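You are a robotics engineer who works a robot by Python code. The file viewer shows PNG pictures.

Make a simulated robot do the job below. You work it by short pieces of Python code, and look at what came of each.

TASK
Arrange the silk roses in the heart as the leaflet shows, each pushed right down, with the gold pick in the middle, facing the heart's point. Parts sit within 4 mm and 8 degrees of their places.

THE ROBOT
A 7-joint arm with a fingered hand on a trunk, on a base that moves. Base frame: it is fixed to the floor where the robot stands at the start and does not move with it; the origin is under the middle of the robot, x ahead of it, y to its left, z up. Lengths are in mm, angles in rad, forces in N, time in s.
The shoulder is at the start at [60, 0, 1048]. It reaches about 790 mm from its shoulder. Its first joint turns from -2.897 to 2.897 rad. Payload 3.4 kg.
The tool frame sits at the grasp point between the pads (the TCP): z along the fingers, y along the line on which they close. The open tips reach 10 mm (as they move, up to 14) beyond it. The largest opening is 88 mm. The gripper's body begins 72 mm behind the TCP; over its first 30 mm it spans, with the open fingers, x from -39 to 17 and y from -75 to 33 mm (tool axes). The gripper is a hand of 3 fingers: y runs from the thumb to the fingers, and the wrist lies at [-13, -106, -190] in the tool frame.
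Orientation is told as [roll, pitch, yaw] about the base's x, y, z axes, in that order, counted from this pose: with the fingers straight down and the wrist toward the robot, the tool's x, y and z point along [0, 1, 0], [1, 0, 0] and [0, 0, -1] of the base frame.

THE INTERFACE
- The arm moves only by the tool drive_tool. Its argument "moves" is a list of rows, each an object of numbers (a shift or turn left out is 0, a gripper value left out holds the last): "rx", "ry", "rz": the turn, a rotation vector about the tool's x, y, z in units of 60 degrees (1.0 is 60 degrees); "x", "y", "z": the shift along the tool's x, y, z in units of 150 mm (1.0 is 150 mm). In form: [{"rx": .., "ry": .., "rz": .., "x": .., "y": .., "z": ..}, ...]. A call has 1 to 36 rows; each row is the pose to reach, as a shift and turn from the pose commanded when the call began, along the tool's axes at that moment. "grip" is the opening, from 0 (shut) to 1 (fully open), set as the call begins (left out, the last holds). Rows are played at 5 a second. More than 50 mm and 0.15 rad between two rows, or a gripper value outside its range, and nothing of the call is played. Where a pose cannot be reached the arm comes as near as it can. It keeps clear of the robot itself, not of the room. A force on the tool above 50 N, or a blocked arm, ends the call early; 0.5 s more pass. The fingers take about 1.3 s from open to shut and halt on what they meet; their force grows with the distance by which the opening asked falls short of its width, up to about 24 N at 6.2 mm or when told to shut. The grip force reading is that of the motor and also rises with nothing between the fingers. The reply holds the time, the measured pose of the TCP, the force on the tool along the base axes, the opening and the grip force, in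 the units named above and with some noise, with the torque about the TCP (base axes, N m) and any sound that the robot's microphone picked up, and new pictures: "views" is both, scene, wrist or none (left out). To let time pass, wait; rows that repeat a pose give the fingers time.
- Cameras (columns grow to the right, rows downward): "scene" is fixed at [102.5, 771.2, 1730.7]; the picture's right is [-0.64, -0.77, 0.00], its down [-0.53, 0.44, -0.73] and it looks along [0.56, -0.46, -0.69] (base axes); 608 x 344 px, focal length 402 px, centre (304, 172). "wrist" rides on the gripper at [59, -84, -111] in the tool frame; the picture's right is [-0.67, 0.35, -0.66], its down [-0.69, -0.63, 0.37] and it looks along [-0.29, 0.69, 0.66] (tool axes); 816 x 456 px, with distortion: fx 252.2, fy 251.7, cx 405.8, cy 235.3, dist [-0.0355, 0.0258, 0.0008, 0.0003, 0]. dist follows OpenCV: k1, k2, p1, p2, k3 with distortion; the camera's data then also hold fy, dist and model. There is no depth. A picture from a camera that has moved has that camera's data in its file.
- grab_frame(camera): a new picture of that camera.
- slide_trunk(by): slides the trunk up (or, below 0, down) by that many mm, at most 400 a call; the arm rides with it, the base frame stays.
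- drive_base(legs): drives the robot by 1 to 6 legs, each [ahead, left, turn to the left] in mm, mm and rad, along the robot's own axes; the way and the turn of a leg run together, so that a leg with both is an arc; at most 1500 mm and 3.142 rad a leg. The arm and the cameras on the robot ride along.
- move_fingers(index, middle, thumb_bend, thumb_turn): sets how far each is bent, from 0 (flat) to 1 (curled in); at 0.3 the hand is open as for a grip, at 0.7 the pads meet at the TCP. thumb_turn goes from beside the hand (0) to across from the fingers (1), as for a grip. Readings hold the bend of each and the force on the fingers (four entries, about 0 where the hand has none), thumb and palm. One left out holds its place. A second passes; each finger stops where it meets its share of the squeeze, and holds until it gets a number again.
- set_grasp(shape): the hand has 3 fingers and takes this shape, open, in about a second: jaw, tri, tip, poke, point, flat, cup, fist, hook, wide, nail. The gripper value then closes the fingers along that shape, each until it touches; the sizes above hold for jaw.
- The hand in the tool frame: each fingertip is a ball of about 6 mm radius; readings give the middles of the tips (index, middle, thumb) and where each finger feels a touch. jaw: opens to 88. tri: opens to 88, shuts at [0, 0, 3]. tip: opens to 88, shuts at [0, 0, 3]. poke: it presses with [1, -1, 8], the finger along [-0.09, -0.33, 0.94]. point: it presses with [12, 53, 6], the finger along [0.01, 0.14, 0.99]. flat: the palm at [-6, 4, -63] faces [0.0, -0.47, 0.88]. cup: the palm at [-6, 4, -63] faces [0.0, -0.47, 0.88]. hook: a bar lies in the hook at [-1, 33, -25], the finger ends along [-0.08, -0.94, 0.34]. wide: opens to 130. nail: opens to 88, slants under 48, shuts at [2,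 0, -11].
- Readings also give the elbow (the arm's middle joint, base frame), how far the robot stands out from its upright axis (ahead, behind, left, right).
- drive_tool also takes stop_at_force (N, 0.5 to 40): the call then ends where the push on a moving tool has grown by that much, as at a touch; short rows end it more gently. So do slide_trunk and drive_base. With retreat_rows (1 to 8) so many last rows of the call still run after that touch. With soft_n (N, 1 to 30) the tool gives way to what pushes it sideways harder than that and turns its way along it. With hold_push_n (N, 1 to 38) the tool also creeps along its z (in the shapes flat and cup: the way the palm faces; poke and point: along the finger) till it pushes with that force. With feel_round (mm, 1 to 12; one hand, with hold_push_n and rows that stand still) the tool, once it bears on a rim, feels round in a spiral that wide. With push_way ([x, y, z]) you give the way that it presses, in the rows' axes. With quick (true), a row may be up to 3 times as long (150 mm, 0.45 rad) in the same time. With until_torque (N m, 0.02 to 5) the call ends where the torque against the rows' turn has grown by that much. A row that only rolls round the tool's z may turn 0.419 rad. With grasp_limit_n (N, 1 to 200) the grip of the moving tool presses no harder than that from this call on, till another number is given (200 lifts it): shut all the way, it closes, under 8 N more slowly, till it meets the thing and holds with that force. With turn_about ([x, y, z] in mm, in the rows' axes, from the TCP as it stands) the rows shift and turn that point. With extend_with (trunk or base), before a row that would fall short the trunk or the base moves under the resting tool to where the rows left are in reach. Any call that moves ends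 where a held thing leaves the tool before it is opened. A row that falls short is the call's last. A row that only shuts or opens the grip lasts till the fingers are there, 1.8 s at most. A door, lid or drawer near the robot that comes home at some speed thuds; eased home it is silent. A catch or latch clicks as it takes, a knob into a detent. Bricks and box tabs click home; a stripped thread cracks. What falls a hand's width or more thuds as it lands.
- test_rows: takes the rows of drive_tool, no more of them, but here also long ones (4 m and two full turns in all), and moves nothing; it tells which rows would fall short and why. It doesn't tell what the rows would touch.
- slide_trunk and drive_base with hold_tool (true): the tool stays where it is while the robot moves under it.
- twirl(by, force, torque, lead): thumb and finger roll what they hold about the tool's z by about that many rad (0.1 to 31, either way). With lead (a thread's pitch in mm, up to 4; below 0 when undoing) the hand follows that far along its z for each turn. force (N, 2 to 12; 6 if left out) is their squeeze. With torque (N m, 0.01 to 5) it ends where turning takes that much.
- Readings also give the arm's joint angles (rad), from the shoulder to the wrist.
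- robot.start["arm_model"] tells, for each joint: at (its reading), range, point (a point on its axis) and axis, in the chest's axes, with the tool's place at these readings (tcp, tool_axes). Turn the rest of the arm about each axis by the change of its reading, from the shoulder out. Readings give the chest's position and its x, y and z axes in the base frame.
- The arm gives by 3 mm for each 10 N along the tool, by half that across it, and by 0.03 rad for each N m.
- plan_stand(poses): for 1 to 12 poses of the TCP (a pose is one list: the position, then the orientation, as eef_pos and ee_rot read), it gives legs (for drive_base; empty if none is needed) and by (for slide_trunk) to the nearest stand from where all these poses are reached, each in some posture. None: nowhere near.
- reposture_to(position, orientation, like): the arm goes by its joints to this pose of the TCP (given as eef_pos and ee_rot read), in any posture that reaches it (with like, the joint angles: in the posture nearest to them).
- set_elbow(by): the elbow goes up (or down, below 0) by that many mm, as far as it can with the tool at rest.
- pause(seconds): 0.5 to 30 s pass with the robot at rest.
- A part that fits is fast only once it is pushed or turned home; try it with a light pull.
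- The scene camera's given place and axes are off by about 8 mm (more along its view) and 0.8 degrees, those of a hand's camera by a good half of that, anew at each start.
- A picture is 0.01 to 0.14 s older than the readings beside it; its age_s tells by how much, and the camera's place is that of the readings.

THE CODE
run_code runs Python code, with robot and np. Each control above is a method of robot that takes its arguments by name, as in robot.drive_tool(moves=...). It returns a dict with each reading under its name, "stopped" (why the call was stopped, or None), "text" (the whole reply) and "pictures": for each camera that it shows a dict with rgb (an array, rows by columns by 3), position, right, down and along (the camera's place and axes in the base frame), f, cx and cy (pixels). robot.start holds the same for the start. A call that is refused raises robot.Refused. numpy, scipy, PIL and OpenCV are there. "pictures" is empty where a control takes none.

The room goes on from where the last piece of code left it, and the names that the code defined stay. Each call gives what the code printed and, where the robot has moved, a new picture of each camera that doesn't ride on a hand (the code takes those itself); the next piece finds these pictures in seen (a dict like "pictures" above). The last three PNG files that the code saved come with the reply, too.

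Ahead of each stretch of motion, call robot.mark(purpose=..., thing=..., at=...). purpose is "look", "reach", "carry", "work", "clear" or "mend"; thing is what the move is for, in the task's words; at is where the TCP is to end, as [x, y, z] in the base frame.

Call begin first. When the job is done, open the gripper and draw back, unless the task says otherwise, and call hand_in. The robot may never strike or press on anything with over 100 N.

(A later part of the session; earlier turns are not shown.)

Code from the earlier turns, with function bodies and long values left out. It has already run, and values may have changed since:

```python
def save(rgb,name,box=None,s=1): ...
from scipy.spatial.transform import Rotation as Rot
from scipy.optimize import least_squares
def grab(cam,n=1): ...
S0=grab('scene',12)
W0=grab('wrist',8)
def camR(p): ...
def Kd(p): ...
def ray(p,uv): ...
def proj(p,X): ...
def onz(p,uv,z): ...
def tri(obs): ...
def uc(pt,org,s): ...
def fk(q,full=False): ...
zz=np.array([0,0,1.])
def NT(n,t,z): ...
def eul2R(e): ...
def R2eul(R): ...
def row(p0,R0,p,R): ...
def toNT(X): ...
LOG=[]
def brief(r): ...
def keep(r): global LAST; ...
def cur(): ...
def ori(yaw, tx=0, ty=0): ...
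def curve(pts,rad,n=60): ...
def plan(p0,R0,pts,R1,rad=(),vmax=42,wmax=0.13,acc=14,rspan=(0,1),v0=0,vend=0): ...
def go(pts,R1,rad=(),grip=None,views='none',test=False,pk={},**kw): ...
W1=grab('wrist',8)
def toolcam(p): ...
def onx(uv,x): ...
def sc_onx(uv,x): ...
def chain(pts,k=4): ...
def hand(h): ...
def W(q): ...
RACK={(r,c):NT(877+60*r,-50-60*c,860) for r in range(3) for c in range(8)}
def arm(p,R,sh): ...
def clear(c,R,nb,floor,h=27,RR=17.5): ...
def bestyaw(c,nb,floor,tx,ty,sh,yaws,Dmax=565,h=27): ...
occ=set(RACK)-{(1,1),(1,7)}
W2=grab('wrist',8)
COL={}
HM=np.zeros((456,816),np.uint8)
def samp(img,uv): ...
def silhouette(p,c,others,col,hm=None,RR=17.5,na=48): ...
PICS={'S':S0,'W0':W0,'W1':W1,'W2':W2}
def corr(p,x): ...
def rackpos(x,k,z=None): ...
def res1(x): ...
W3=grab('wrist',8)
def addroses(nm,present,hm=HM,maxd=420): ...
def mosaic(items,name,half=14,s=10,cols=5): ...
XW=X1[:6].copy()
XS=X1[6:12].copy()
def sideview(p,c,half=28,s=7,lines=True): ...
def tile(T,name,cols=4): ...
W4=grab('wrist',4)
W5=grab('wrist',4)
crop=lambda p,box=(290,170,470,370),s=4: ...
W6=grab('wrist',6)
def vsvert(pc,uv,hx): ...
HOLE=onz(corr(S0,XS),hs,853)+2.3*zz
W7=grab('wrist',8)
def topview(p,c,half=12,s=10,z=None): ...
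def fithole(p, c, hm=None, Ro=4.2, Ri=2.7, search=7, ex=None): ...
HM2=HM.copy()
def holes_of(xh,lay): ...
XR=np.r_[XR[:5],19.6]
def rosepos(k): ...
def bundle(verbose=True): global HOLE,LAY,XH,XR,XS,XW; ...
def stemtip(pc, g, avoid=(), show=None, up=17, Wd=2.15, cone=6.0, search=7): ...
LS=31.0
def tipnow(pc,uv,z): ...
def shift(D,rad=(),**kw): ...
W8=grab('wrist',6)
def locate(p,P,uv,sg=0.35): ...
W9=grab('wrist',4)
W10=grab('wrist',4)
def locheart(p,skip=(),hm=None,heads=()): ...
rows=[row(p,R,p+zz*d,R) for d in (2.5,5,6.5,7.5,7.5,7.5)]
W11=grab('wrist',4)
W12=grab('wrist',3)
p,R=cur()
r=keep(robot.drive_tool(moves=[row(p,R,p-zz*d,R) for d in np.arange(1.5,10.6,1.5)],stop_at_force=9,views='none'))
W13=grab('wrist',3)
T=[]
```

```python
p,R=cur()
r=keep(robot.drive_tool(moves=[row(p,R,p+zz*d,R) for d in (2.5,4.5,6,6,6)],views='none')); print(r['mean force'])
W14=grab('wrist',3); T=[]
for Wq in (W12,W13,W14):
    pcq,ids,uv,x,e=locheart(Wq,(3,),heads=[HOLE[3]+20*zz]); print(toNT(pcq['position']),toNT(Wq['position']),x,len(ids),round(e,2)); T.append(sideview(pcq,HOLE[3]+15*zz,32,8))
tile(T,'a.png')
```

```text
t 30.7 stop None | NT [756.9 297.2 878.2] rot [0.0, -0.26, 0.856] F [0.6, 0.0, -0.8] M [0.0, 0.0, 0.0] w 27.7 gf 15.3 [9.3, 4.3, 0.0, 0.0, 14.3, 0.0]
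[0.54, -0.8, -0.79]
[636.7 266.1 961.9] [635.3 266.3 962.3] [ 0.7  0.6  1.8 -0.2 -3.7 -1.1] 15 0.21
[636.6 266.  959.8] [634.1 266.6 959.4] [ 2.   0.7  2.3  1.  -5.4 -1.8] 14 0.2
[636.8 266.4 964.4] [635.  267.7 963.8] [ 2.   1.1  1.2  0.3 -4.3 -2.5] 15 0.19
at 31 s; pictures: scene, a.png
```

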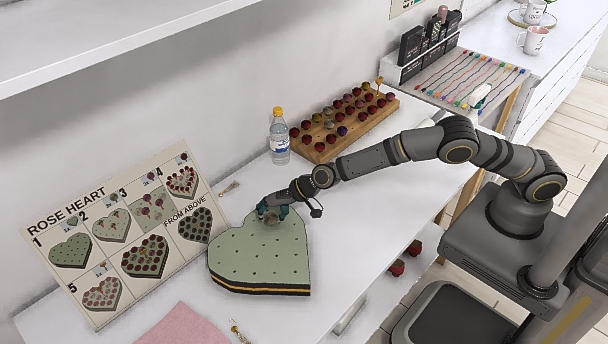

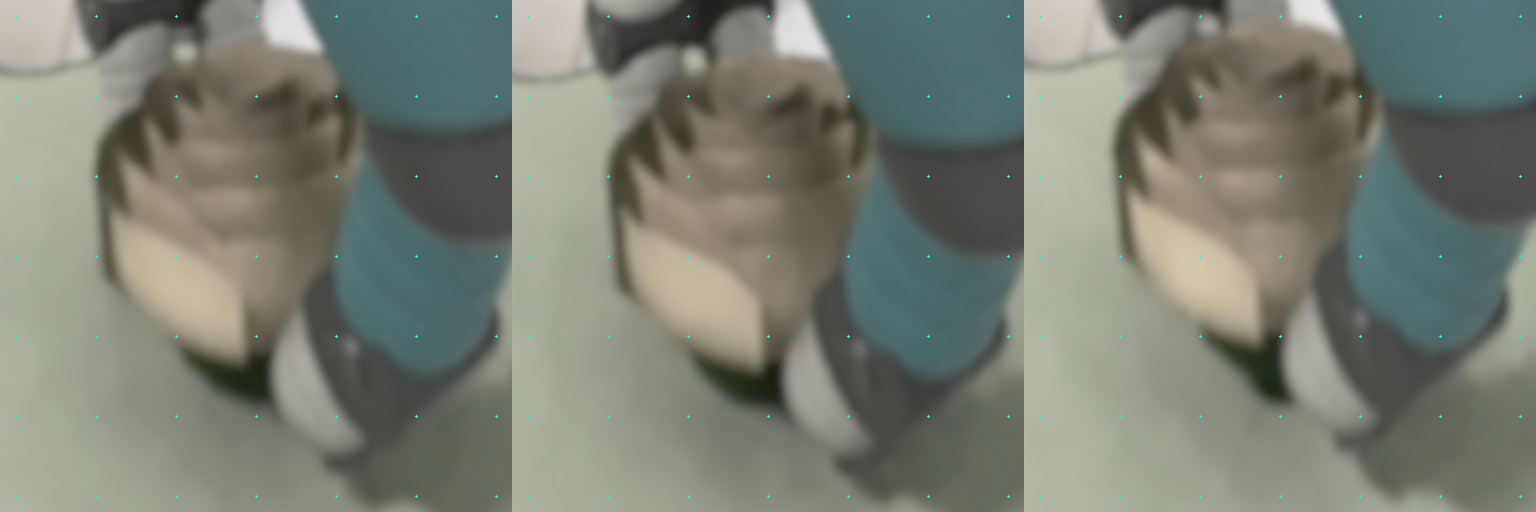

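```python
robot.mark(purpose='mend',thing='white rose',at=(cur()[0]+33*zz).tolist())
r=shift([zz*34],pk=dict(vmax=12,acc=5))
W15=grab('wrist',5); PICS['W15']=W15
pc,ids,uv,x,e=locheart(W15,(3,)); print(toNT(pc['position']),x,len(ids),e)
ztip=855.6-LS+(pc['position'][2]-961.0)
g=np.r_[HOLE[3,:2],ztip]; sh=[]; o=stemtip(pc,g,HOLE,show=sh); print(o[0],np.round(o[1],3).tolist(),toNT(tipnow(pc,o[0],ztip)-HOLE[3]))
tile([sideview(pc,HOLE[3]+15*zz,40,9)],'a.png')
```

```text
t 32.3 stop None | NT [756.9 296.6 912.9] rot [0.002, -0.261, 0.856] F [0.2, -0.8, -0.1] M [-0.01, 0.01, -0.02] w 27.5 gf 16.0 [8.4, 4.9, 0.1, 0.0, 13.2, 0.0]
[636.3 266.6 998.6] [ 1.4  0.4  0.8  0.4 -3.1 -2.1] 16 0.17776221808257173
[347.5 317.6] [-0.057, 0.088, -0.035] [0.1 0.1 6.5]
at 32 s; pictures: scene, a.png
```

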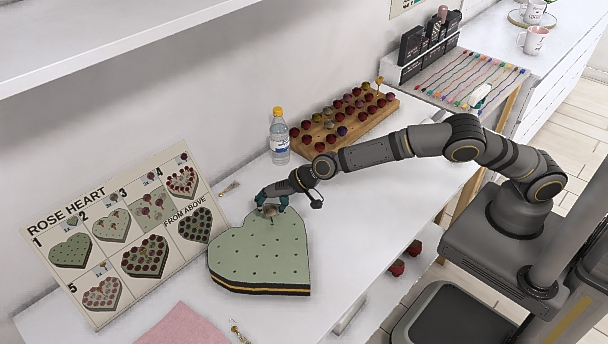

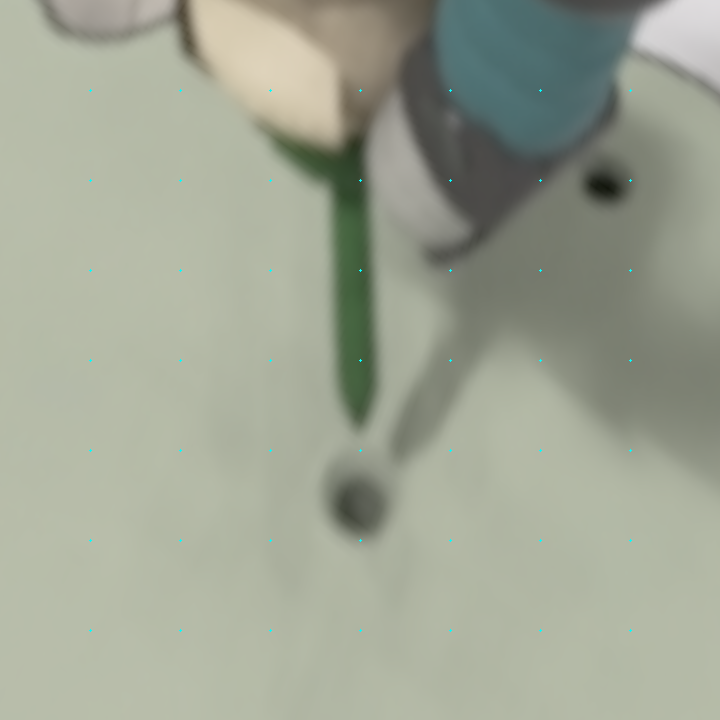

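```python
robot.mark(purpose='work',thing='white rose',at=(cur()[0]-39*zz).tolist())
done=0; T=[]; PR=[]
for d in (22,33,37,40,43,46,49):
    p,R=cur(); st=d-done; n=max(1,int(np.ceil(st/5)))
    rows=[row(p,R,p-zz*st*(i+1)/n,R) for i in range(n)]; rows+=[rows[-1]]
    r=robot.drive_tool(moves=rows,views='none',stop_at_force=14); LAST=r; done=d
    Wq=grab('wrist',2); pcq,ids,uv,x,e=locheart(Wq,(3,),heads=[HOLE[3]+20*zz]); PR.append(Wq)
    print(d,r['stopped'],'eef z',r['eef_pos'][2],'cam',toNT(pcq['position']),'F',r.get('mean force'),r['contact_force'],[l for l in r['text'].split('\n') if 'sound' in l.lower()])
    if d>=33: T.append(sideview(pcq,HOLE[3]+15*zz,32,6))
    if r['stopped'] or r['contact_force'][2]>11: break
tile(T,'a.png',3)
```

```text
22 None eef z 891.8 cam [636.9 266.2 977.3] F None [0.3, 0.9, -0.5] []
33 None eef z 881.0 cam [637.  266.5 966.1] F None [0.8, -0.9, -0.3] []
37 None eef z 877.2 cam [636.6 266.5 962.6] F None [-0.3, -0.9, 1.4] []
40 None eef z 874.8 cam [636.8 266.6 961. ] F None [0.9, -2.1, 4.0] []
43 None eef z 873.2 cam [636.4 266.4 958.5] F None [1.1, -3.7, 5.9] []
46 None eef z 872.4 cam [636.  265.9 957.6] F None [0.0, -1.4, 10.2] []
49 None eef z 872.1 cam [636.1 265.9 956.6] F None [-1.8, -2.5, 14.8] []
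at 38 s; pictures: scene, a.png
```

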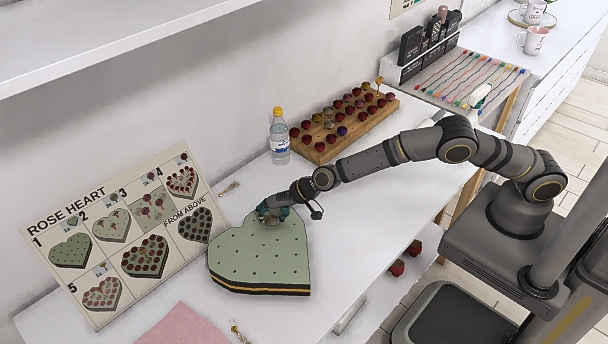

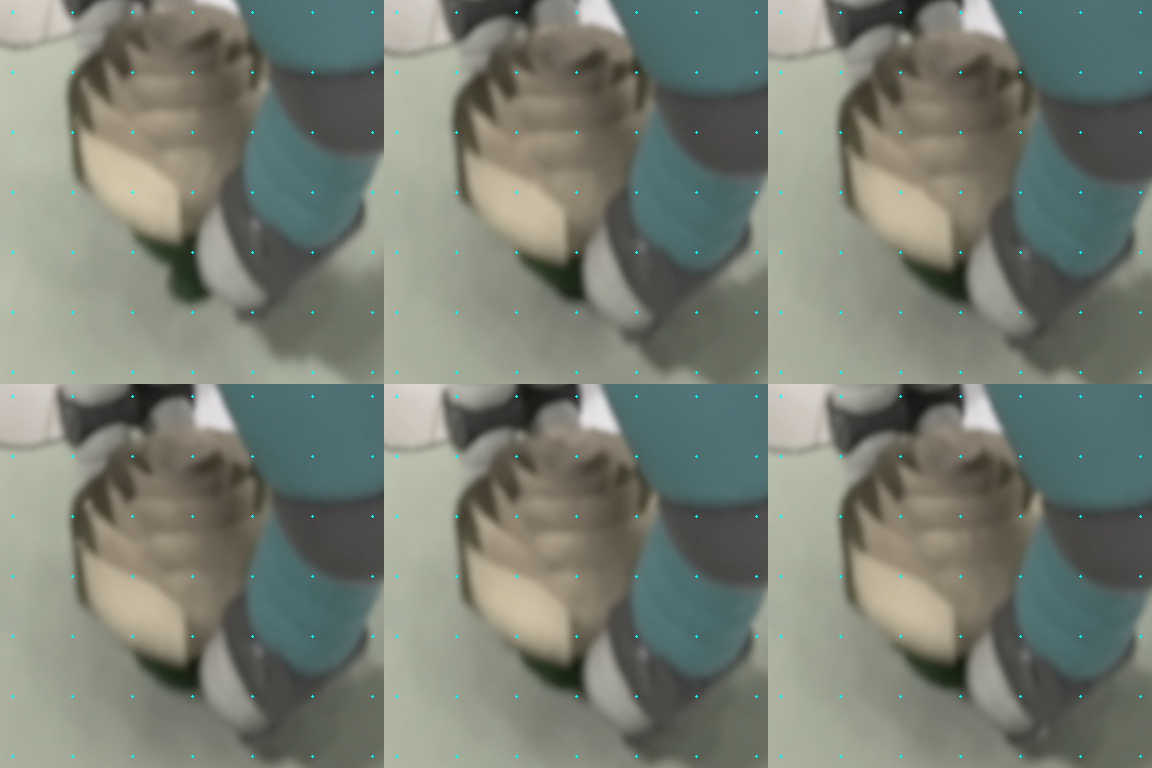

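```python
T=[]
for d in (41,38.5,37):
    p,R=cur(); st=d-done
    rows=[row(p,R,p-zz*st,R)]*3
    r=robot.drive_tool(moves=rows,views='none'); LAST=r; done=d
    Wq=grab('wrist',2); pcq,ids,uv,x,e=locheart(Wq,(3,),heads=[HOLE[3]+20*zz]); PR.append(Wq)
    print(d,r['stopped'],'eef z',r['eef_pos'][2],'cam',toNT(pcq['position']),'F',r.get('mean force'),r['contact_force'],[l for l in r['text'].split('\n') if 'sound' in l.lower()])
    T.append(sideview(pcq,HOLE[3]+15*zz,32,6))
    if r['mean force'][2]<-1.3: break
tile(T,'a.png',3)
```

```text
41 None eef z 872.9 cam [636.4 266.4 958.4] F [0.5, -1.82, 3.55] [-0.2, -1.5, 2.0] []
38.5 None eef z 872.2 cam [637.  266.4 959.4] F [-0.08, -1.79, -0.94] [0.1, -1.7, -1.9] []
37 None eef z 876.2 cam [636.9 266.6 961. ] F [0.16, -2.1, -1.45] [0.8, -1.3, -2.1] []
at 40 s; pictures: scene, a.png
```

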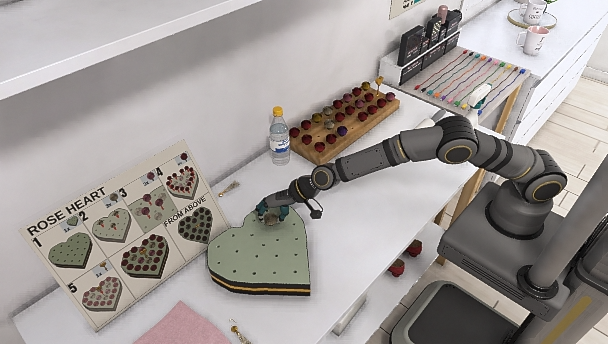

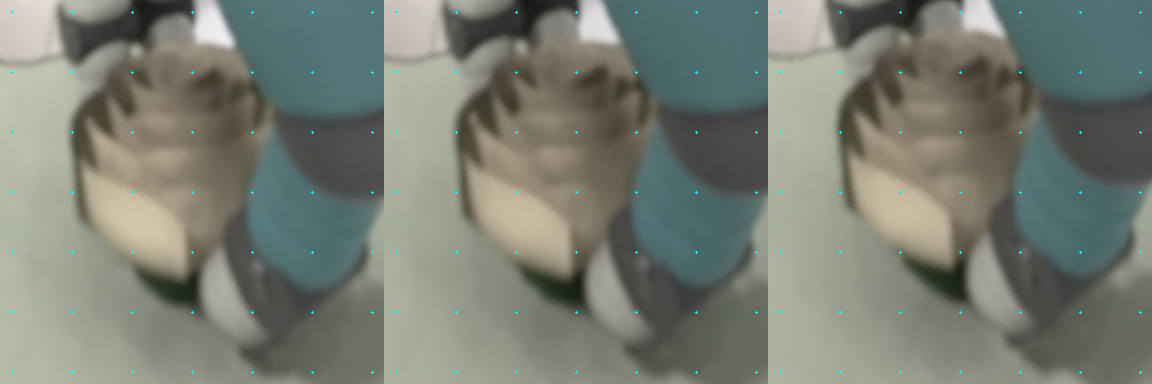

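```python
T=[]
for d in (40,46,38.8):
    p,R=cur(); st=d-done
    rows=[row(p,R,p-zz*st*0.5,R)]+[row(p,R,p-zz*st,R)]*3
    r=robot.drive_tool(moves=rows,views='none'); LAST=r; done=d
    Wq=grab('wrist',2); pcq,ids,uv,x,e=locheart(Wq,(3,),heads=[HOLE[3]+20*zz]); PR.append(Wq)
    print(d,r['stopped'],'eef z',r['eef_pos'][2],'cam',toNT(pcq['position']),'F',r.get('mean force'),r['contact_force'],[l for l in r['text'].split('\n') if 'sound' in l.lower()])
    T.append(sideview(pcq,HOLE[3]+15*zz,32,6))
tile(T,'a.png',3)
```

```text
40 None eef z 874.6 cam [636.7 266.3 960.1] F [1.01, -1.38, 2.04] [2.1, -2.4, 3.1] []
46 None eef z 873.2 cam [636.  266.1 957.1] F [0.56, -2.96, 8.29] [2.0, -3.9, 9.0] []
38.8 None eef z 873.7 cam [636.5 266.4 958.9] F [0.84, -3.02, 0.28] [2.0, -2.5, -0.7] []
at 43 s; pictures: scene, a.png
```

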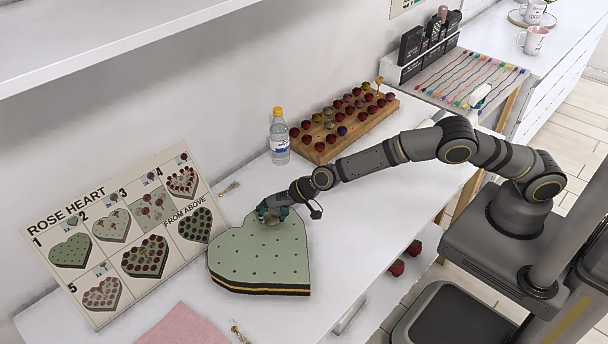

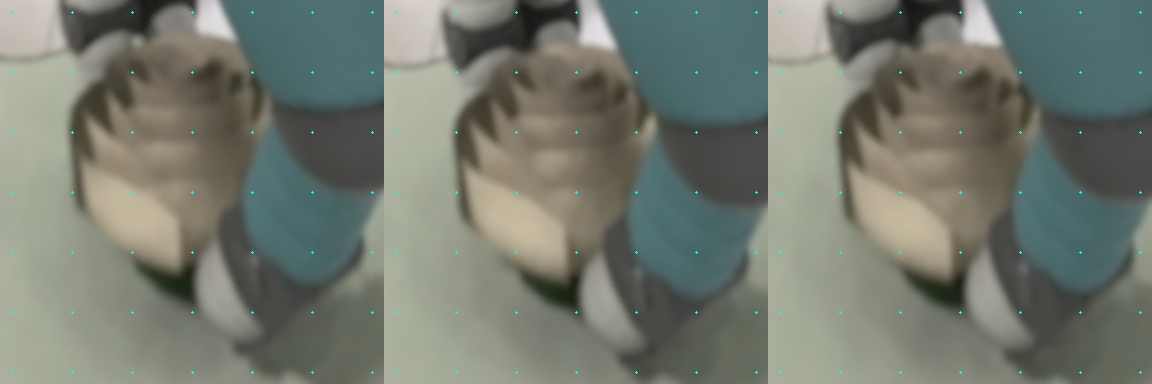

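```python
OPEN=0.47
def release(thing,back=36,grip=OPEN,relax=0):
    p,R=cur(); d=-R[:,2]
    robot.mark(purpose='clear',thing=thing,at=(p+d*back).tolist())
    rows=[row(p,R,p+zz*relax,R)]*2+[row(p,R,p+zz*relax+d*back*s,R) for s in (0.1,0.35,0.7,1.0)]
    return keep(robot.drive_tool(moves=rows,grip=grip,views='none'))
r=release('white rose')
PLACED={3:'W'}; occ=occ-{(0,3)}
def heads(): return [HOLE[i]+19.9*zz for i in PLACED]
W16=grab('wrist',4); pcq,ids,uv,x,e=locheart(W16,PLACED,heads=heads()); print(x,len(ids),e)
tile([sideview(pcq,HOLE[3]+15*zz,40,9)],'a.png')
def hand(h):
    e=30-h
    ix=chain([(5,h,3,6),(6,h+3+.15*e,-11,6.5),(8,h+7+.4*e,-30,7),(11,20,-68,9)])
    md=chain([(-9,h,3,6),(-10,h+3+.15*e,-11,6.5),(-11,h+7+.4*e,-30,7),(-14,20,-68,9)])
    th=chain([(0,-h,2.5,6),(0,-h-5.5-.15*e,-17,8.5),(0,-35+.4*e,-43,10),(0,-20,-65,15)])
    return np.r_[ix,md,th,[(1,-h-1.5,6.5,4.5),(59,-88,-118,27),(-13,-106,-190,48),(-13,-64,-134,44),(-8,-20,-90,28)]]
GC=np.array([-0.3,0,2.7])
def gpose(c,yaw,tx,ty=0):
    R=ori(yaw,tx,ty); return c+zz*(1.0+max(0,tx-20)*0.25)-R@GC,R
def shoulder(): return np.array(LAST['chest position'])+np.array(LAST['chest axes'][0])*60.5
def clr(p,R,nb,h=27):
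    if not len(nb): return 99
    H=hand(h); m=99
    for b in (0,12,24):
        X=p-b*R[:,2]+H[:,:3]@R.T; m=min(m,(np.linalg.norm(X[:,None]-np.array(nb)[None],axis=2)-H[:,3:4]-17.5).min())
    return m
SPRAY=chain([(*NT(536,-375,1040),22),(*NT(530,-450,1045),22)]+[(*NT(535,-400,900),45)],5)
def armclr(p,R,sh):
    D,q6,e,w=arm(p,R,sh)
    if e is None: return -99
    A=np.r_[np.linspace(sh,e,8),np.linspace(e,w,9)]
    return (np.linalg.norm(A[:,None]-SPRAY[None,:,:3],axis=2)-SPRAY[:,3]-50).min()
def options(c,nb,tx,sh,yaws,Dmax=567):
    out=[]
    for y in yaws:
        p,R=gpose(c,y,tx); D,q6,e,w=arm(p,R,sh); D2=arm(p+45*zz,R,sh)[0]
        if max(D,D2)>Dmax: continue
        out.append((int(y),round(float(clr(p,R,nb)),1),round(D),round(float(q6),2),round(min(armclr(p,R,sh),200))))
    return out
def show(k,h,txs,sh=None,occ_=None,placed=None):
    sh=shoulder() if sh is None else sh; occ_=occ if occ_ is None else occ_; placed=PLACED if placed is None else placed
    for tx in txs:
        if k is not None: print('tx',tx,'rack',k,options(rosepos(k),[rosepos(j) for j in occ_ if j!=k],tx,sh,range(-60,61,10)))
        if h is not None: print('tx',tx,'hole',h,options(HOLE[h]+19.9*zz,[HOLE[j]+19.9*zz for j in placed],tx,sh,range(0,101,10)))
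show((1,2),13,(12,15,20)); show((2,3),10,(27,30,33),occ_=occ-{(1,2)},placed={3,13})
```

```text
t 45.2 stop None | NT [750.9 291.  908.8] rot [0.002, -0.262, 0.856] F [0.1, 0.0, 0.2] M [-0.02, -0.01, -0.01] w 41.1 gf 0.1 [0.2, 0.0, 0.1, 0.0, 0.0, 0.0]
[ 0.2  1.4  0.3  0.2 -1.9 -0.8] 15 0.1755794433957834
tx 12 rack (1, 2) [(-40, 15.6, 560, 0.77, 191), (-30, 10.6, 545, 0.56, 188), (-20, 5.9, 535, 0.38, 180), (-10, 2.5, 530, 0.24, 168), (0, 1.2, 531, 0.21, 154), (10, 2.3, 538, 0.33, 139), (20, 5.5, 549, 0.5, 123), (30, 10.1, 565, 0.72, 107)]
tx 12 hole 13 [(0, 56.9, 561, 0.99, 200), (10, 59.5, 541, 0.78, 200), (20, 62.9, 525, 0.58, 200), (30, 66.9, 514, 0.4, 200), (40, 71.4, 507, 0.24, 200), (50, 76.2, 507, 0.15, 200), (60, 81.0, 512, 0.24, 200), (70, 76.4, 522, 0.41, 200), (80, 70.2, 537, 0.6, 200), (90, 64.0, 555, 0.8, 200)]
tx 15 rack (1, 2) [(-40, 15.5, 554, 0.74, 194), (-30, 9.7, 538, 0.54, 192), (-20, 4.7, 528, 0.34, 182), (-10, 1.2, 522, 0.17, 169), (0, -0.2, 523, 0.12, 154), (10, 0.9, 530, 0.27, 138), (20, 4.3, 542, 0.46, 122), (30, 9.2, 559, 0.67, 105)]
tx 15 hole 13 [(0, 57.3, 557, 0.98, 200), (10, 59.8, 536, 0.77, 200), (20, 63.1, 518, 0.57, 200), (30, 67.1, 506, 0.38, 200), (40, 71.5, 499, 0.2, 200), (50, 76.2, 498, 0.06, 200), (60, 81.0, 503, 0.2, 200), (70, 76.2, 514, 0.38, 200), (80, 69.8, 530, 0.57, 200), (90, 63.6, 550, 0.78, 200)]
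tx 20 rack (1, 2) [(-40, 14.6, 546, 0.73, 200), (-30, 8.5, 529, 0.53, 196), (-20, 3.2, 516, 0.33, 184), (-10, -0.7, 510, 0.15, 169), (0, -2.2, 511, 0.08, 153), (10, -1.0, 518, 0.24, 135), (20, 2.7, 531, 0.43, 118), (30, 8.0, 550, 0.64, 101)]
tx 20 hole 13 [(0, 58.0, 551, 0.98, 200), (10, 60.4, 528, 0.77, 200), (20, 63.6, 509, 0.58, 200), (30, 67.5, 495, 0.39, 200), (40, 71.7, 487, 0.22, 200), (50, 76.3, 486, 0.1, 200), (60, 80.9, 491, 0.21, 200), (70, 76.0, 503, 0.38, 200), (80, 69.4, 520, 0.57, 200), (90, 62.7, 542, 0.77, 200)]
tx 27 rack (2, 3) [(-20, 1.5, 563, 0.28, 143), (-10, -3.0, 559, 0.07, 127), (0, -4.8, 563, 0.16, 109)]
tx 27 hole 10 []
tx 30 rack (2, 3) [(-20, 0.8, 558, 0.28, 144), (-10, -3.9, 554, 0.11, 128), (0, -5.8, 558, 0.17, 109)]
tx 30 hole 10 []
tx 33 rack (2, 3) [(-30, 6.5, 565, 0.5, 159), (-20, 0.2, 554, 0.32, 145), (-10, -5.0, 550, 0.2, 128), (0, -7.2, 553, 0.22, 109), (10, -5.3, 565, 0.38, 89)]
tx 33 hole 10 [(40, 28.1, 563, 0.19, 200), (50, 31.2, 563, 0.08, 200)]
at 45 s; pictures: scene, a.png
```

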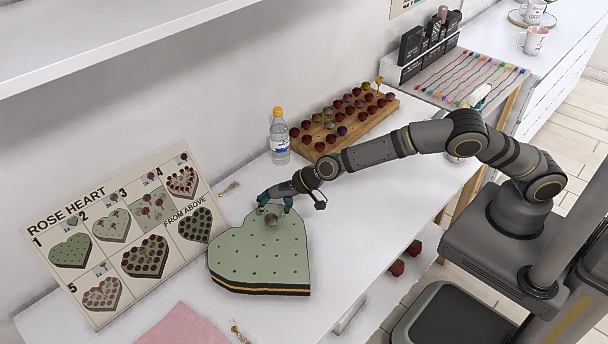

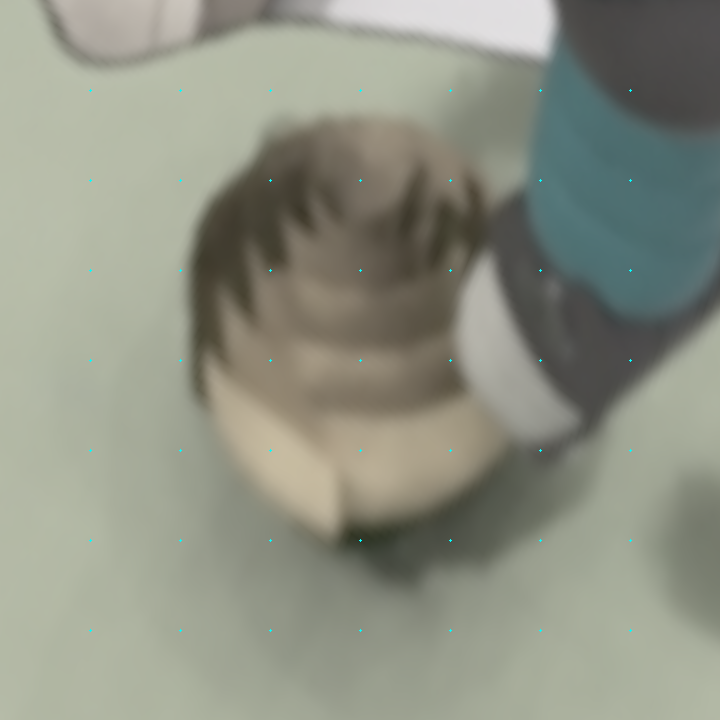

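```python
bt,_=tri([(corr(S0,XS),uc((693,275),(0,0),2.5)),(corr(W1,XW),uc((623,78),(0,0),1.6)),(corr(W2,XW),uc((541,20),(0,0),1.6))]); print('bottle cap',toNT(bt),_)
BOT=np.array([(bt[0],bt[1],z,r_) for z,r_ in ((835,35),(865,35),(895,35),(925,35),(955,28),(980,18),(bt[2],16))])
PICKIN=True
def obstacles(skip=None):
    O=[(*rosepos(j),17.5) for j in occ if j!=skip]+[(*c,17.5) for c in heads()]
    if PICKIN: O+=[(*(rackpos(XR,(1,7))+zz*70),22),(*(rackpos(XR,(1,7))+zz*40),6)]
    return np.r_[np.array(O),BOT,SPRAY]
def pathclr(ps,h,held=False,skip=None):
    H=hand(h); O=obstacles(skip); m=(999,0); ma=999; Dm=0; sh=shoulder()
    fine=[]
    for (a,Ra),(b,Rb) in zip(ps[:-1],ps[1:]): fine+=[(a+(b-a)*s,Ra if s<.5 else Rb) for s in (0,.33,.66)]
    for i,(p,R) in enumerate(fine+[ps[-1]]):
        X=np.c_[p+H[:,:3]@R.T,H[:,3]]
        if held: c=p+R@GC-zz; X=np.r_[X,[(*c,18),(*(c-zz*30),3),(*(c-zz*40),3),(*(c-zz*50),2)]]
        d=(np.linalg.norm(X[:,None,:3]-O[None,:,:3],axis=2)-X[:,3:4]-O[:,3]).min()
        Xn=toNT(X[:,:3]); lf=((855-Xn[:,0])*0.86+(Xn[:,2]-805)*0.51-X[:,3])[Xn[:,1]>330]
        if len(lf): d=min(d,lf.min())
        if d<m[0]: m=(round(float(d),1),round(i/3,1))
        ma=min(ma,armclr(p,R,sh)); Dm=max(Dm,arm(p,R,sh)[0])
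    return m,round(ma),round(Dm)
def safego(pts,R1,rad,h,held=False,skip=None,minc=2,pk={},**kw):
    p0,R0=cur(); ps=plan(p0,R0,pts,R1,rad,**pk); c=pathclr([(p0,R0)]+ps,h,held,skip); print('rows',len(ps),'clear',c)
    assert c[0][0]>=minc and (c[1]>20 or c[1]==-99),'clearance'
    r=go(pts,R1,rad,pk=pk,**kw); assert isinstance(r,dict),'reach'
    print('   q',np.round(r['joint angles'],2).tolist()); return r
NAME={'W':'white rose','P':'pink rose','R':'red rose'}
def locrack(p,skip=None,hm=HM):
    pc=corr(p,XW); P=[];UV=[]; pos={j:rosepos(j) for j in occ}
    for k in RACK:
        if k==skip or k==(1,7): continue
        if k in occ:
            c=pos[k].copy(); o=[pos[j] for j in occ if j!=k]; s=None
            if np.linalg.norm(c-pc['position'])>300 or (c-pc['position'])@pc['along']<60: continue
            for it in range(2):
                s=silhouette(pc,c,o,COL[k],hm)
                if s is None: break
                c=pc['position']+ray(pc,s[0])[0]*np.linalg.norm(c-pc['position'])
            if s is not None and 17<s[1][2]<19.5 and np.linalg.norm(c-pos[k])<5: P.append(pos[k]); UV.append(s[0])
        else:
            c=rackpos(XR,k); v=c-pc['position']; D=np.linalg.norm(v); v/=D
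            if D>320 or any(np.linalg.norm(np.cross(q-pc['position'],v))<25 and (q-c)@v<8 for q in pos.values()): continue
            o=fithole(pc,c,hm,search=4)
            if o and o[2]<0.08 and o[3]+o[4]>0.4 and np.linalg.norm(o[1]-c)<5: P+=[c]*3; UV+=[o[0]]*3
    if len(P)<2: return pc,np.zeros(6),0,0
    pc,x,e=locate(p,np.array(P),np.array(UV),0.8); return pc,x,e,len(P)
def tcp_of(pc):
    R=camR(pc)@CRt.T; return pc['position']-R@CPt,R
# true mounting of the wrist camera in the tool frame: mean of all readings, plus the fitted correction
prs=[(W0,robot.start),(W1,LOG[0]),(W2,LOG[1]),(W3,LOG[2]),(W4,LOG[3]),(W5,LOG[4]),(W6,LOG[5]),(W7,LOG[6]),(W8,LOG[7]),(W16,LAST)]
CPt=np.mean([eul2R(L['ee_rot']).T@(corr(w,XW)['position']-L['eef_pos']) for w,L in prs],0)
CRt=Rot.from_matrix([eul2R(L['ee_rot']).T@camR(corr(w,XW)) for w,L in prs]).mean().as_matrix(); print(CPt)
HOV=34
def reach(k,yaw,tx,via=None,lift=28):
    global PG,RG
    PG,RG=gpose(rosepos(k),yaw,tx); ph=PG-HOV*RG[:,2]; p,R=cur()
    robot.mark(purpose='reach',thing=NAME[COL[k]],at=PG.tolist())
    a=p+zz*lift-R[:,2]*10+(ph-p)*[.06,.06,0]; b=ph-RG[:,2]*22+zz*8+(p-ph)*[.05,.05,0]
    pts=[a]+([via] if via is not None else [])+[b,ph]; rad=[(30,90)]+([120] if via is not None else [])+[(90,30)]
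    r=safego(pts,RG,rad,27,pk=dict(rspan=(0.04,0.92)))
    Wq=grab('wrist',3); pc,x,e,n=locrack(Wq); pt,Rt=tcp_of(pc)
    print('   loc',x,round(e,2),n,'tcp err cam',toNT(pt-ph),'read',toNT(cur()[0]-ph),'rot',1000*Rot.from_matrix(RG.T@Rt).as_rotvec())
    global PT_; PT_=pt
    return Wq,pc
Wq,pc=reach((1,2),28,15)
save(Wq['rgb'],'a.png',(200,100,560,420),3)
```

```text
bottle cap [ 979.    48.5 1007.1] [np.float64(3.1476009279762467), np.float64(2.037845581352247), np.float64(2.6835606772213842)]
[  59.2  -84.4 -110.8]
rows 16 clear ((16.1, 0.0), 114, 548)
t 49.1 stop None | NT [ 931.9 -171.2  893.8] rot [-0.001, -0.256, 0.616] F [0.4, -0.2, 0.0] M [-0.02, -0.01, -0.02] w 41.1 gf 0.1 [0.1, 0.0, 0.0, 0.0, 0.0, 0.0]
   q [0.2, 1.1, 0.02, 0.84, 0.93, 0.65, -1.3]
   loc [-0.9  1.6 -0.9  0.1  0.  -0.4] 0.95 12 tcp err cam [ 0.6 -0.6  0.4] read [ 0.8  0.1 -0.1] rot [ 5.4  0.5 -2.9]
at 49 s; pictures: scene, a.png
```

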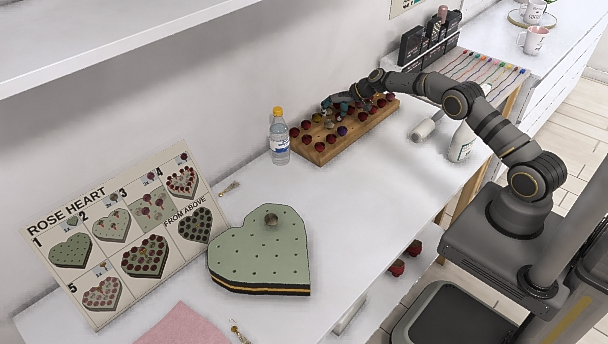

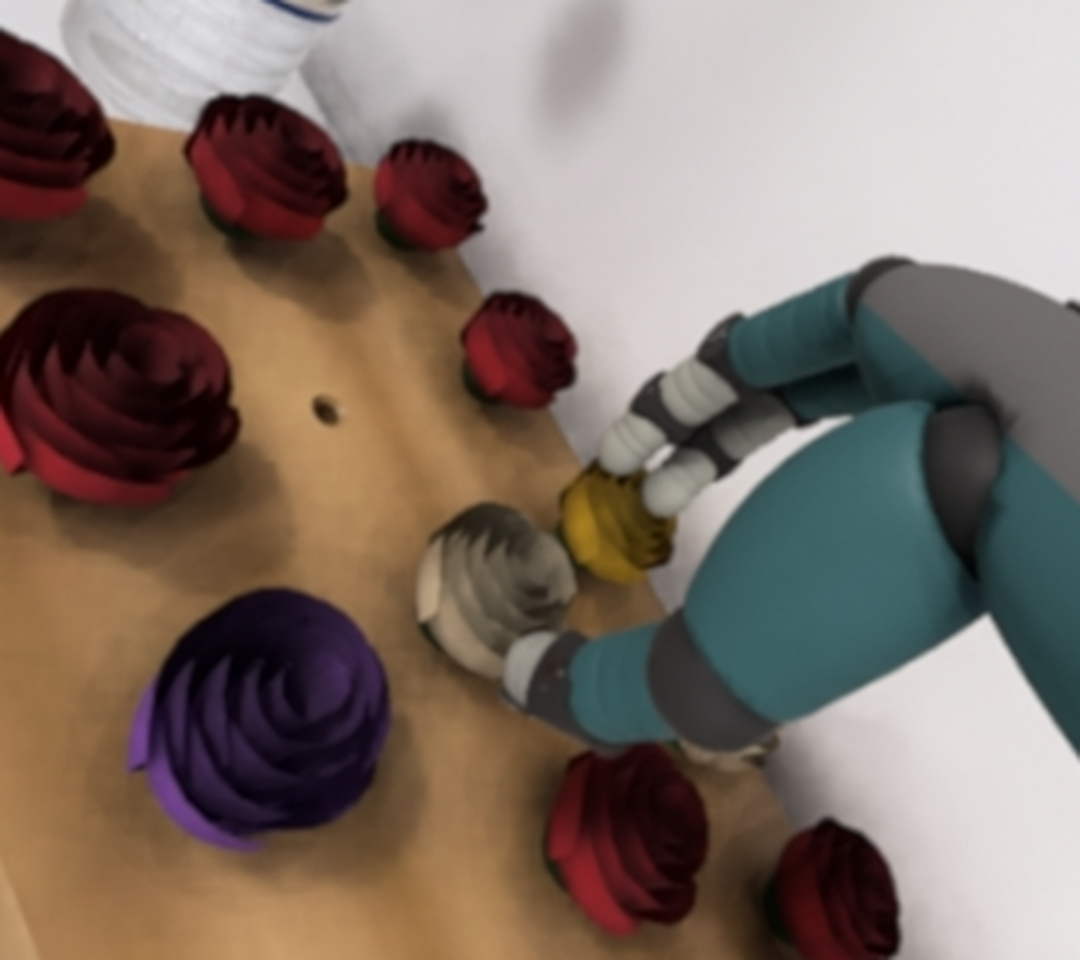

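```python
G={}
def grasp(k,dz=0):
    p,R=cur(); pe=0.5*(p+PT_)
    r=go([p+(PG+dz*zz-pe)],R,pk=dict(vmax=16,acc=7)); assert isinstance(r,dict)
    assert r['stopped'] is None and np.linalg.norm(r['contact_force'])<3.5,'touch'
    r=keep(robot.drive_tool(moves=[{}],grip=0,grasp_limit_n=16,views='none')); print('   tips',r['fingertips'])
    assert 23<r['grip_width']<35,'width'
    Wq=grab('wrist',3); pc,x,e,n=locrack(Wq,skip=k,hm=HM2)
    G['k']=k; G['W']=Wq; G['pc']=pc; G['hcam']=0.5*(pc['position'][2]+tcp_cam()[2])-XR[3]
    G['tipc']=camR(pc).T@(rackpos(XR,k)-LS*zz-pc['position'])
    print('   loc',x,round(e,2),n,'hcam',round(G['hcam'],1),round(pc['position'][2]-XR[3],1),'tcp err',toNT(tcp_of(pc)[0]-PG))
def tcp_cam(): p,R=cur(); return p+R@CPt
def carry(h,yaw,tx,up=84,over=42,via=None,hov=8,minc=2):
    global occ
    k=G['k']; p,R=cur(); Rt=ori(yaw,tx); occ=occ-{k}
    tip_t=CPt+CRt@G['tipc']; pt=HOLE[h]+hov*zz-Rt@tip_t
    robot.mark(purpose='carry',thing=NAME[COL[k]],at=(pt-(hov+LS)*zz).tolist())
    pts=[p+zz*up]+([via] if via is not None else [])+[pt+zz*over,pt]; rad=[(up-42,70)]+([120] if via is not None else [])+[(70,over*0.7)]
    r=safego(pts,Rt,rad,22,held=True,minc=minc,pk=dict(rspan=(45,-20)))
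    return aim(h)
def aim(h):
    Wq=grab('wrist',4); pc,ids,uv,x,e=locheart(Wq,set(PLACED)|{h},heads=heads())
    ztip=pc['position'][2]-G['hcam']-LS
    g=pc['position']+camR(pc)@G['tipc']; sh=[]; o=stemtip(pc,g,HOLE,show=sh)
    T=tipnow(pc,o[0],ztip); G.update(h=h,T=T,Wh=Wq,pch=pc,ids=ids,uv=uv)
    oh=fithole(pc,HOLE[h],HM2,search=3)
    print('   heart loc',x,len(ids),round(e,2),'| tip vs grasp',np.round(o[1],2).tolist(),'res %.1f'%o[2],'| tip-hole',toNT(T-HOLE[h]),'| hole seen',None if oh is None else toNT(oh[1]-HOLE[h]))
    im=sideview(pc,HOLE[h]+15*zz,36,7); tile([im,sh[0].resize((504,504))],'a.png')
    return o
grasp((1,2))
o=carry(13,64,15)
```

```text
t 50.4 stop None | NT [ 937.8 -165.5  860.8] rot [-0.001, -0.256, 0.616] F [-0.2, 0.9, 0.7] M [0.05, -0.02, 0.0] w 41.1 gf 0.0 [0.0, 0.0, 0.0, 0.1, 0.1, 0.0]
t 51.8 stop None | NT [ 937.5 -165.8  860.8] rot [-0.001, -0.254, 0.616] F [-0.5, -0.7, 0.1] M [-0.01, 0.03, 0.01] w 28.5 gf 15.8 [9.0, 5.0, 0.0, 0.0, 15.0, 0.0]
   tips [[6.4, 19.2, 2.4], [-9.5, 20.6, 2.6], [-0.1, -22.4, 1.9]]
   loc [0.3 1.6 0.1 0.3 0.3 0. ] 1.1 11 hcam 109.5 109.8 tcp err [-1.6  0.9  0.6]
rows 20 clear ((9.0, 0.0), 110, 554)
t 56.9 stop None | NT [671.2 356.3 919.5] rot [0.005, -0.266, 1.247] F [0.2, -0.1, -0.3] M [-0.01, 0.02, -0.02] w 27.3 gf 16.0 [9.1, 5.7, 0.0, 0.0, 14.5, 0.0]
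   q [-0.72, 0.84, 0.13, 1.24, 0.77, 0.27, -1.02]
   heart loc [ 0.3  2.   0.2 -0.1 -0.2 -0.6] 6 0.17 | tip vs grasp [-2.19, 3.56, 0.08] res 2.9 | tip-hole [3.3 1.7 8.3] | hole seen [-0.1  0.2  0. ]
at 57 s; pictures: scene, a.png
```

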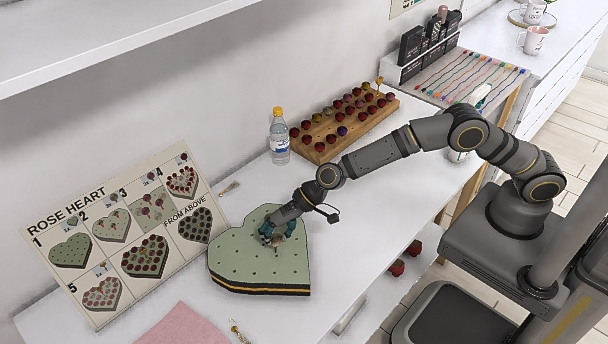

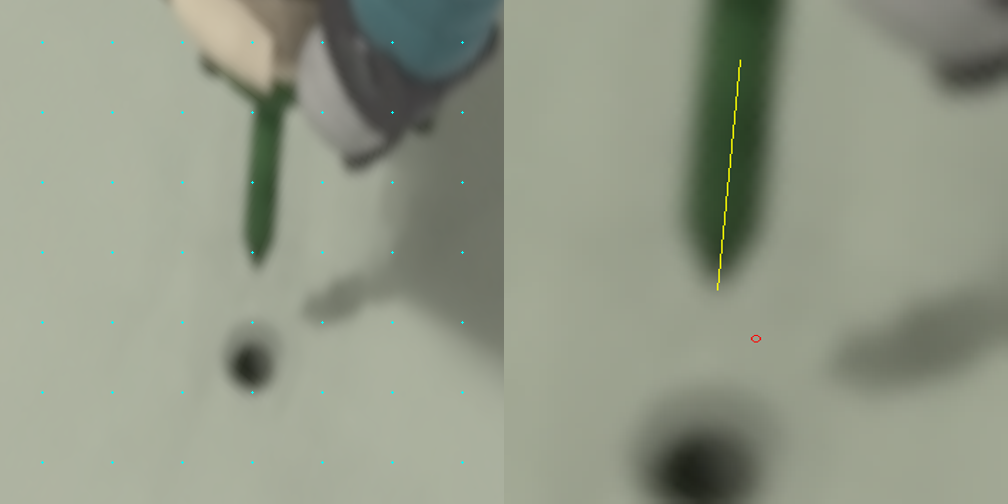

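```python
pcg=G['pc']; pch=G['pch']
cg=rosepos((1,2)); cc=camR(pcg).T@(cg-pcg['position']); ch=pch['position']+camR(pch)@cc
tile([sideview(pc,cg-15*zz,42,6),sideview(pcg,cg-15*zz,42,6),sideview(pch,ch-15*zz,42,6)],'a.png')
print(LAST['fingertips'],LAST['touch']); print(LOG[-2]['fingertips'],LOG[-2]['touch'])
```

```text
[[4.5, 19.9, 2.7], [-9.5, 20.6, 2.6], [-0.1, -22.4, 1.9]] [[4.2, 16.4, 3.3], [-9.4, 17.0, 2.5], [-1.1, -18.9, 2.4]]
[[6.4, 19.2, 2.4], [-9.5, 20.6, 2.6], [-0.1, -22.4, 1.9]] [[5.5, 15.5, 1.4], [-8.0, 16.0, 2.0], [0.3, -18.6, 2.8]]
at 57 s; pictures: a.png
```

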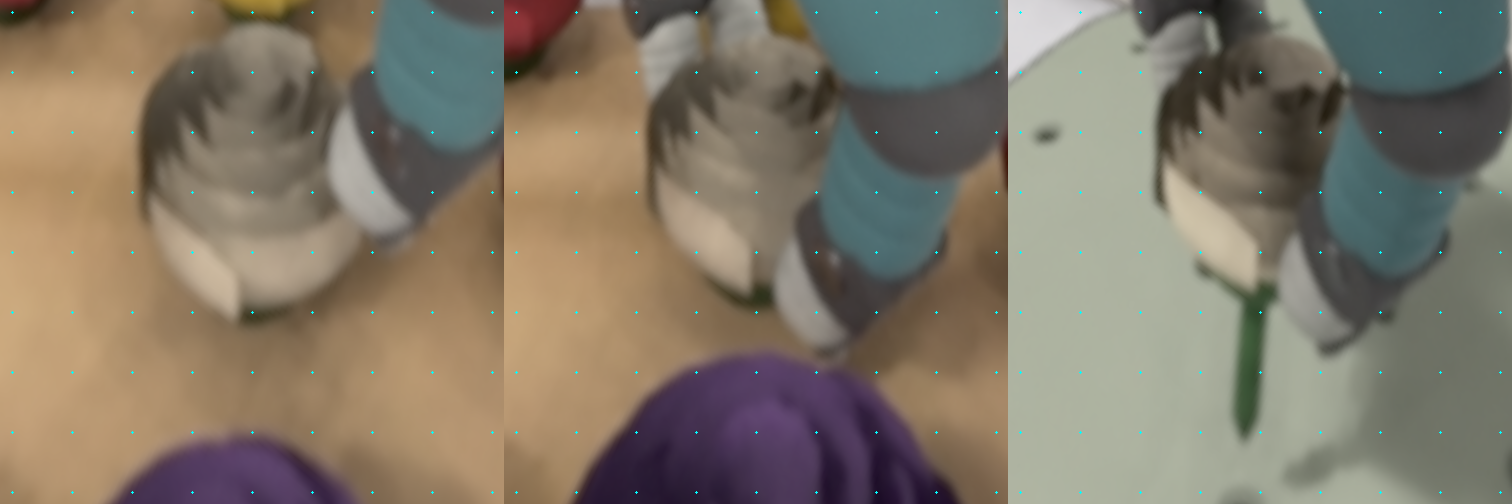

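```python
LT=LS+19.9
def rosepose(pc,o,g):
    pt,Rt=tcp_of(pc); v=g-pc['position']; h=np.cross(v,zz); h/=np.linalg.norm(h)
    P=g+o[1][0]*h+o[1][1]*zz; uv2=proj(pc,[P+14*(zz+h*o[1][2])])[0]; uv1=o[0]
    ft=np.array(LAST['fingertips']); c0=CPt+CRt@(camR(G['pc']).T@(rosepos(G['k'])-G['pc']['position']))
    yc=(ft[:2,1].mean()+1.1+ft[2,1])/2; zc=pc['position'][2]-G['hcam']+19.9
    r1=ray(pc,uv1)[0]; nrm=np.cross(r1,ray(pc,uv2)[0]); nrm/=np.linalg.norm(nrm)
    def un(x): c=x[:3]; a=np.array([x[3],x[4],1.]); a/=np.linalg.norm(a); return c,a,c-LT*a
    def f(x):
        c,a,T=un(x); ct=Rt.T@(c-pt)
        return np.r_[np.cross(T-pc['position'],r1)/0.2,(a@nrm)/0.012,(ct[0]-(0.6*c0[0]-0.4))/1.0,(ct[1]-(yc+ (c0[2]-2.7)*0.0))/0.8,(c[2]-zc)/0.7]
    s=least_squares(f,np.r_[g+LT*zz,0,0]); c,a,T=un(s.x)
    print('   centre(tool)',Rt.T@(c-pt),'at grasp',c0,'lean deg fwd/left',np.degrees([-a@np.cross(Rt[:,0],zz)*1,-a@Rt[:,0]]),'res',s.fun[3:])
    return c,a,T,pt,Rt
def aim(h,img=True):
    Wq=grab('wrist',4); pc,ids,uv,x,e=locheart(Wq,set(PLACED)|{h},heads=heads())
    g=pc['position']+camR(pc)@G['tipc']; sh=[]; o=stemtip(pc,g,HOLE,show=sh,search=G.get('search',8))
    c,a,T,pt,Rt=rosepose(pc,o,g); G.update(h=h,T=T,a=a,c=c,pt=pt,Rt=Rt,Wh=Wq,pch=pc,ids=ids,uv=uv)
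    G['tipc']=camR(pc).T@(T-pc['position']); G['ac']=camR(pc).T@a
    oh=fithole(pc,HOLE[h],HM2,search=3)
    print('   heart loc',x,len(ids),round(e,2),'| fit',np.round(o[1],2).tolist(),'res %.1f'%o[2],'| tip-hole',toNT(T-HOLE[h]),'| hole seen',None if oh is None else toNT(oh[1]-HOLE[h]))
    tile([sideview(pc,HOLE[h]+15*zz,36,7),sh[0].resize((504,504))],'a.png')
def upright(frac=1.0):
    a=G['a']; ax=np.cross(a,zz); return Rot.from_rotvec(ax/np.linalg.norm(ax)*np.arccos(a[2])*frac).as_matrix()
def align(hov=5,frac=1.0):
    Q=upright(frac); p,R=cur(); pn=HOLE[G['h']]+hov*zz+Q@(G['pt']-G['T'])
    r=go([p+pn-G['pt']],Q@R,pk=dict(vmax=10,acc=5,wmax=0.06)); assert isinstance(r,dict)
    G['hcam']+=(Q@(G['pch']['position']-G['T']))[2]-(G['pch']['position']-G['T'])[2]
aim(13); align(); aim(13)
```

```text
centre(tool) [-1.9 -0.7  4.5] at grasp [-1.8  0.5  4.5] lean deg fwd/left [6.4 0.6] res [-0.3 -0.4 -0.2  0. ]
   heart loc [ 0.3  2.   0.2 -0.1 -0.2 -0.6] 6 0.18 | fit [-2.19, 3.6, 0.08] res 2.9 | tip-hole [3.1 1.5 8.6] | hole seen [-0.1  0.2  0. ]
t 57.8 stop None | NT [669.3 361.8 917.6] rot [-0.015, -0.151, 1.251] F [-0.5, 0.2, -0.5] M [-0.03, -0.01, -0.02] w 27.3 gf 16.1 [9.2, 5.7, 0.1, 0.0, 14.6, 0.0]
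   centre(tool) [-2.  -0.7  4.7] at grasp [-1.8  0.5  4.5] lean deg fwd/left [0.2 0.6] res [-0.3 -0.5 -0.2  0. ]
   heart loc [ 2.5  1.9 -0.3 -0.5  0.7 -0.1] 5 0.07 | fit [-0.1, 0.28, 0.0] res 3.0 | tip-hole [ 0.4 -0.4  6. ] | hole seen [ 0.1 -0.   0. ]
at 58 s; pictures: scene, a.png
```

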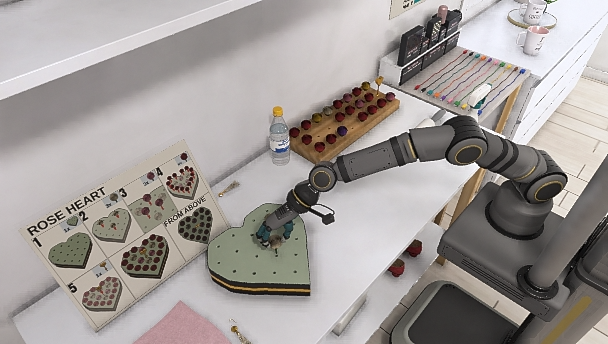

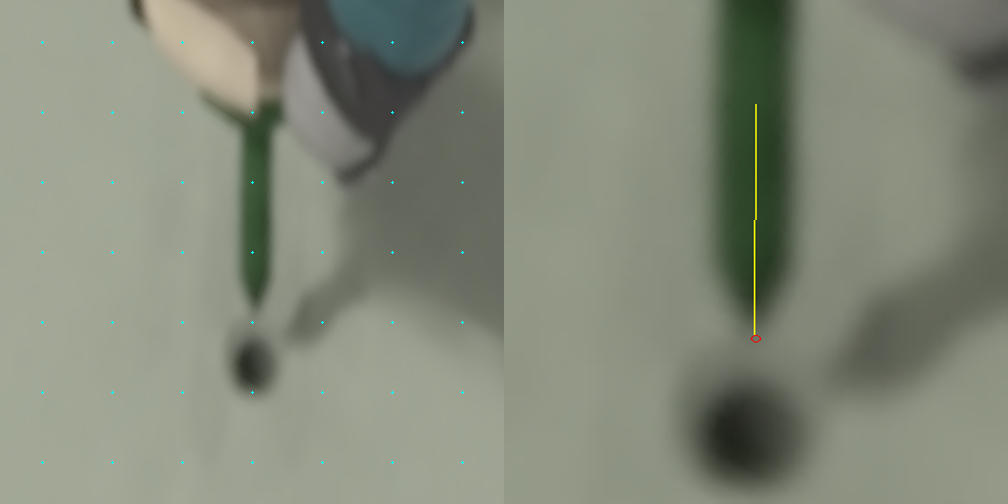

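```python
def insert(od=7.0,frac=0):
    h=G['h']; p,R=cur(); Q=upright(frac) if frac else np.eye(3); R1=Q@R
    d=HOLE[h]+Q@(G['pt']-G['T'])-G['pt']   # TCP shift that puts the tip at the mouth
    hv=G['T'][2]-HOLE[h,2]; camseat=HOLE[h,2]-LS+(Q@(G['pch']['position']-G['T']))[2]
    robot.mark(purpose='work',thing=NAME.get(COL[G['k']],'gold pick'),at=(p+d-LS*zz).tolist())
    rows=[]; lat=np.linalg.norm(d[:2])+50*np.linalg.norm(Rot.from_matrix(Q).as_rotvec())
    zs=([hv*0.8,hv*0.55,hv*0.3,0] if lat>2.5 else [hv*0.6,hv*0.2])
    for i,z in enumerate(zs):
        s=min(1,(i+1)/(len(zs)-1)); Qi=Rot.from_rotvec(Rot.from_matrix(Q).as_rotvec()*s).as_matrix()
        tip=G['T']+(HOLE[h]-G['T'])*[s,s,0]; tip[2]=HOLE[h,2]+z
        rows.append(row(p,R,p+tip+Qi@(G['pt']-G['T'])-G['pt'],Qi@R))
    for z in list(np.linspace(zs[-1],-(LS-1),8)[1:])+list(np.linspace(-(LS-1),-(LS+od),4)[1:]): rows.append(row(p,R,p+d+z*zz,R1))
    t=robot.test_rows(moves=rows)['text']; assert t.startswith('every row'),t
    r=keep(robot.drive_tool(moves=rows,views='none',stop_at_force=14)); G['camseat']=camseat
    return seatcheck()
def seatcheck():
    h=G['h']; Wq=grab('wrist',3); pc,ids,uv,x,e=locheart(Wq,set(PLACED)|{h},heads=heads()+[HOLE[h]+20*zz])
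    dz=pc['position'][2]-G['camseat']; print('   seat: camera vs expected %.1f'%dz,'(reading %.1f)'%(tcp_cam()[2]-G['camseat']),x,len(ids))
    G['seatim']=sideview(pc,HOLE[h]+15*zz,32,8); tile([G['seatim']],'b.png'); return dz
dz=insert()
```

```text
t 60.5 stop None | NT [669.1 361.  878.1] rot [-0.017, -0.157, 1.248] F [-0.5, -1.0, 8.0] M [-0.03, -0.01, 0.01] w 27.1 gf 16.7 [7.9, 6.1, 0.1, 0.0, 16.3, 0.1]
   seat: camera vs expected -3.3 (reading -3.0) [ 0.9  0.5 -0.7  0.3 -0.8 -1.6] 7
at 60 s; pictures: scene, b.png
```

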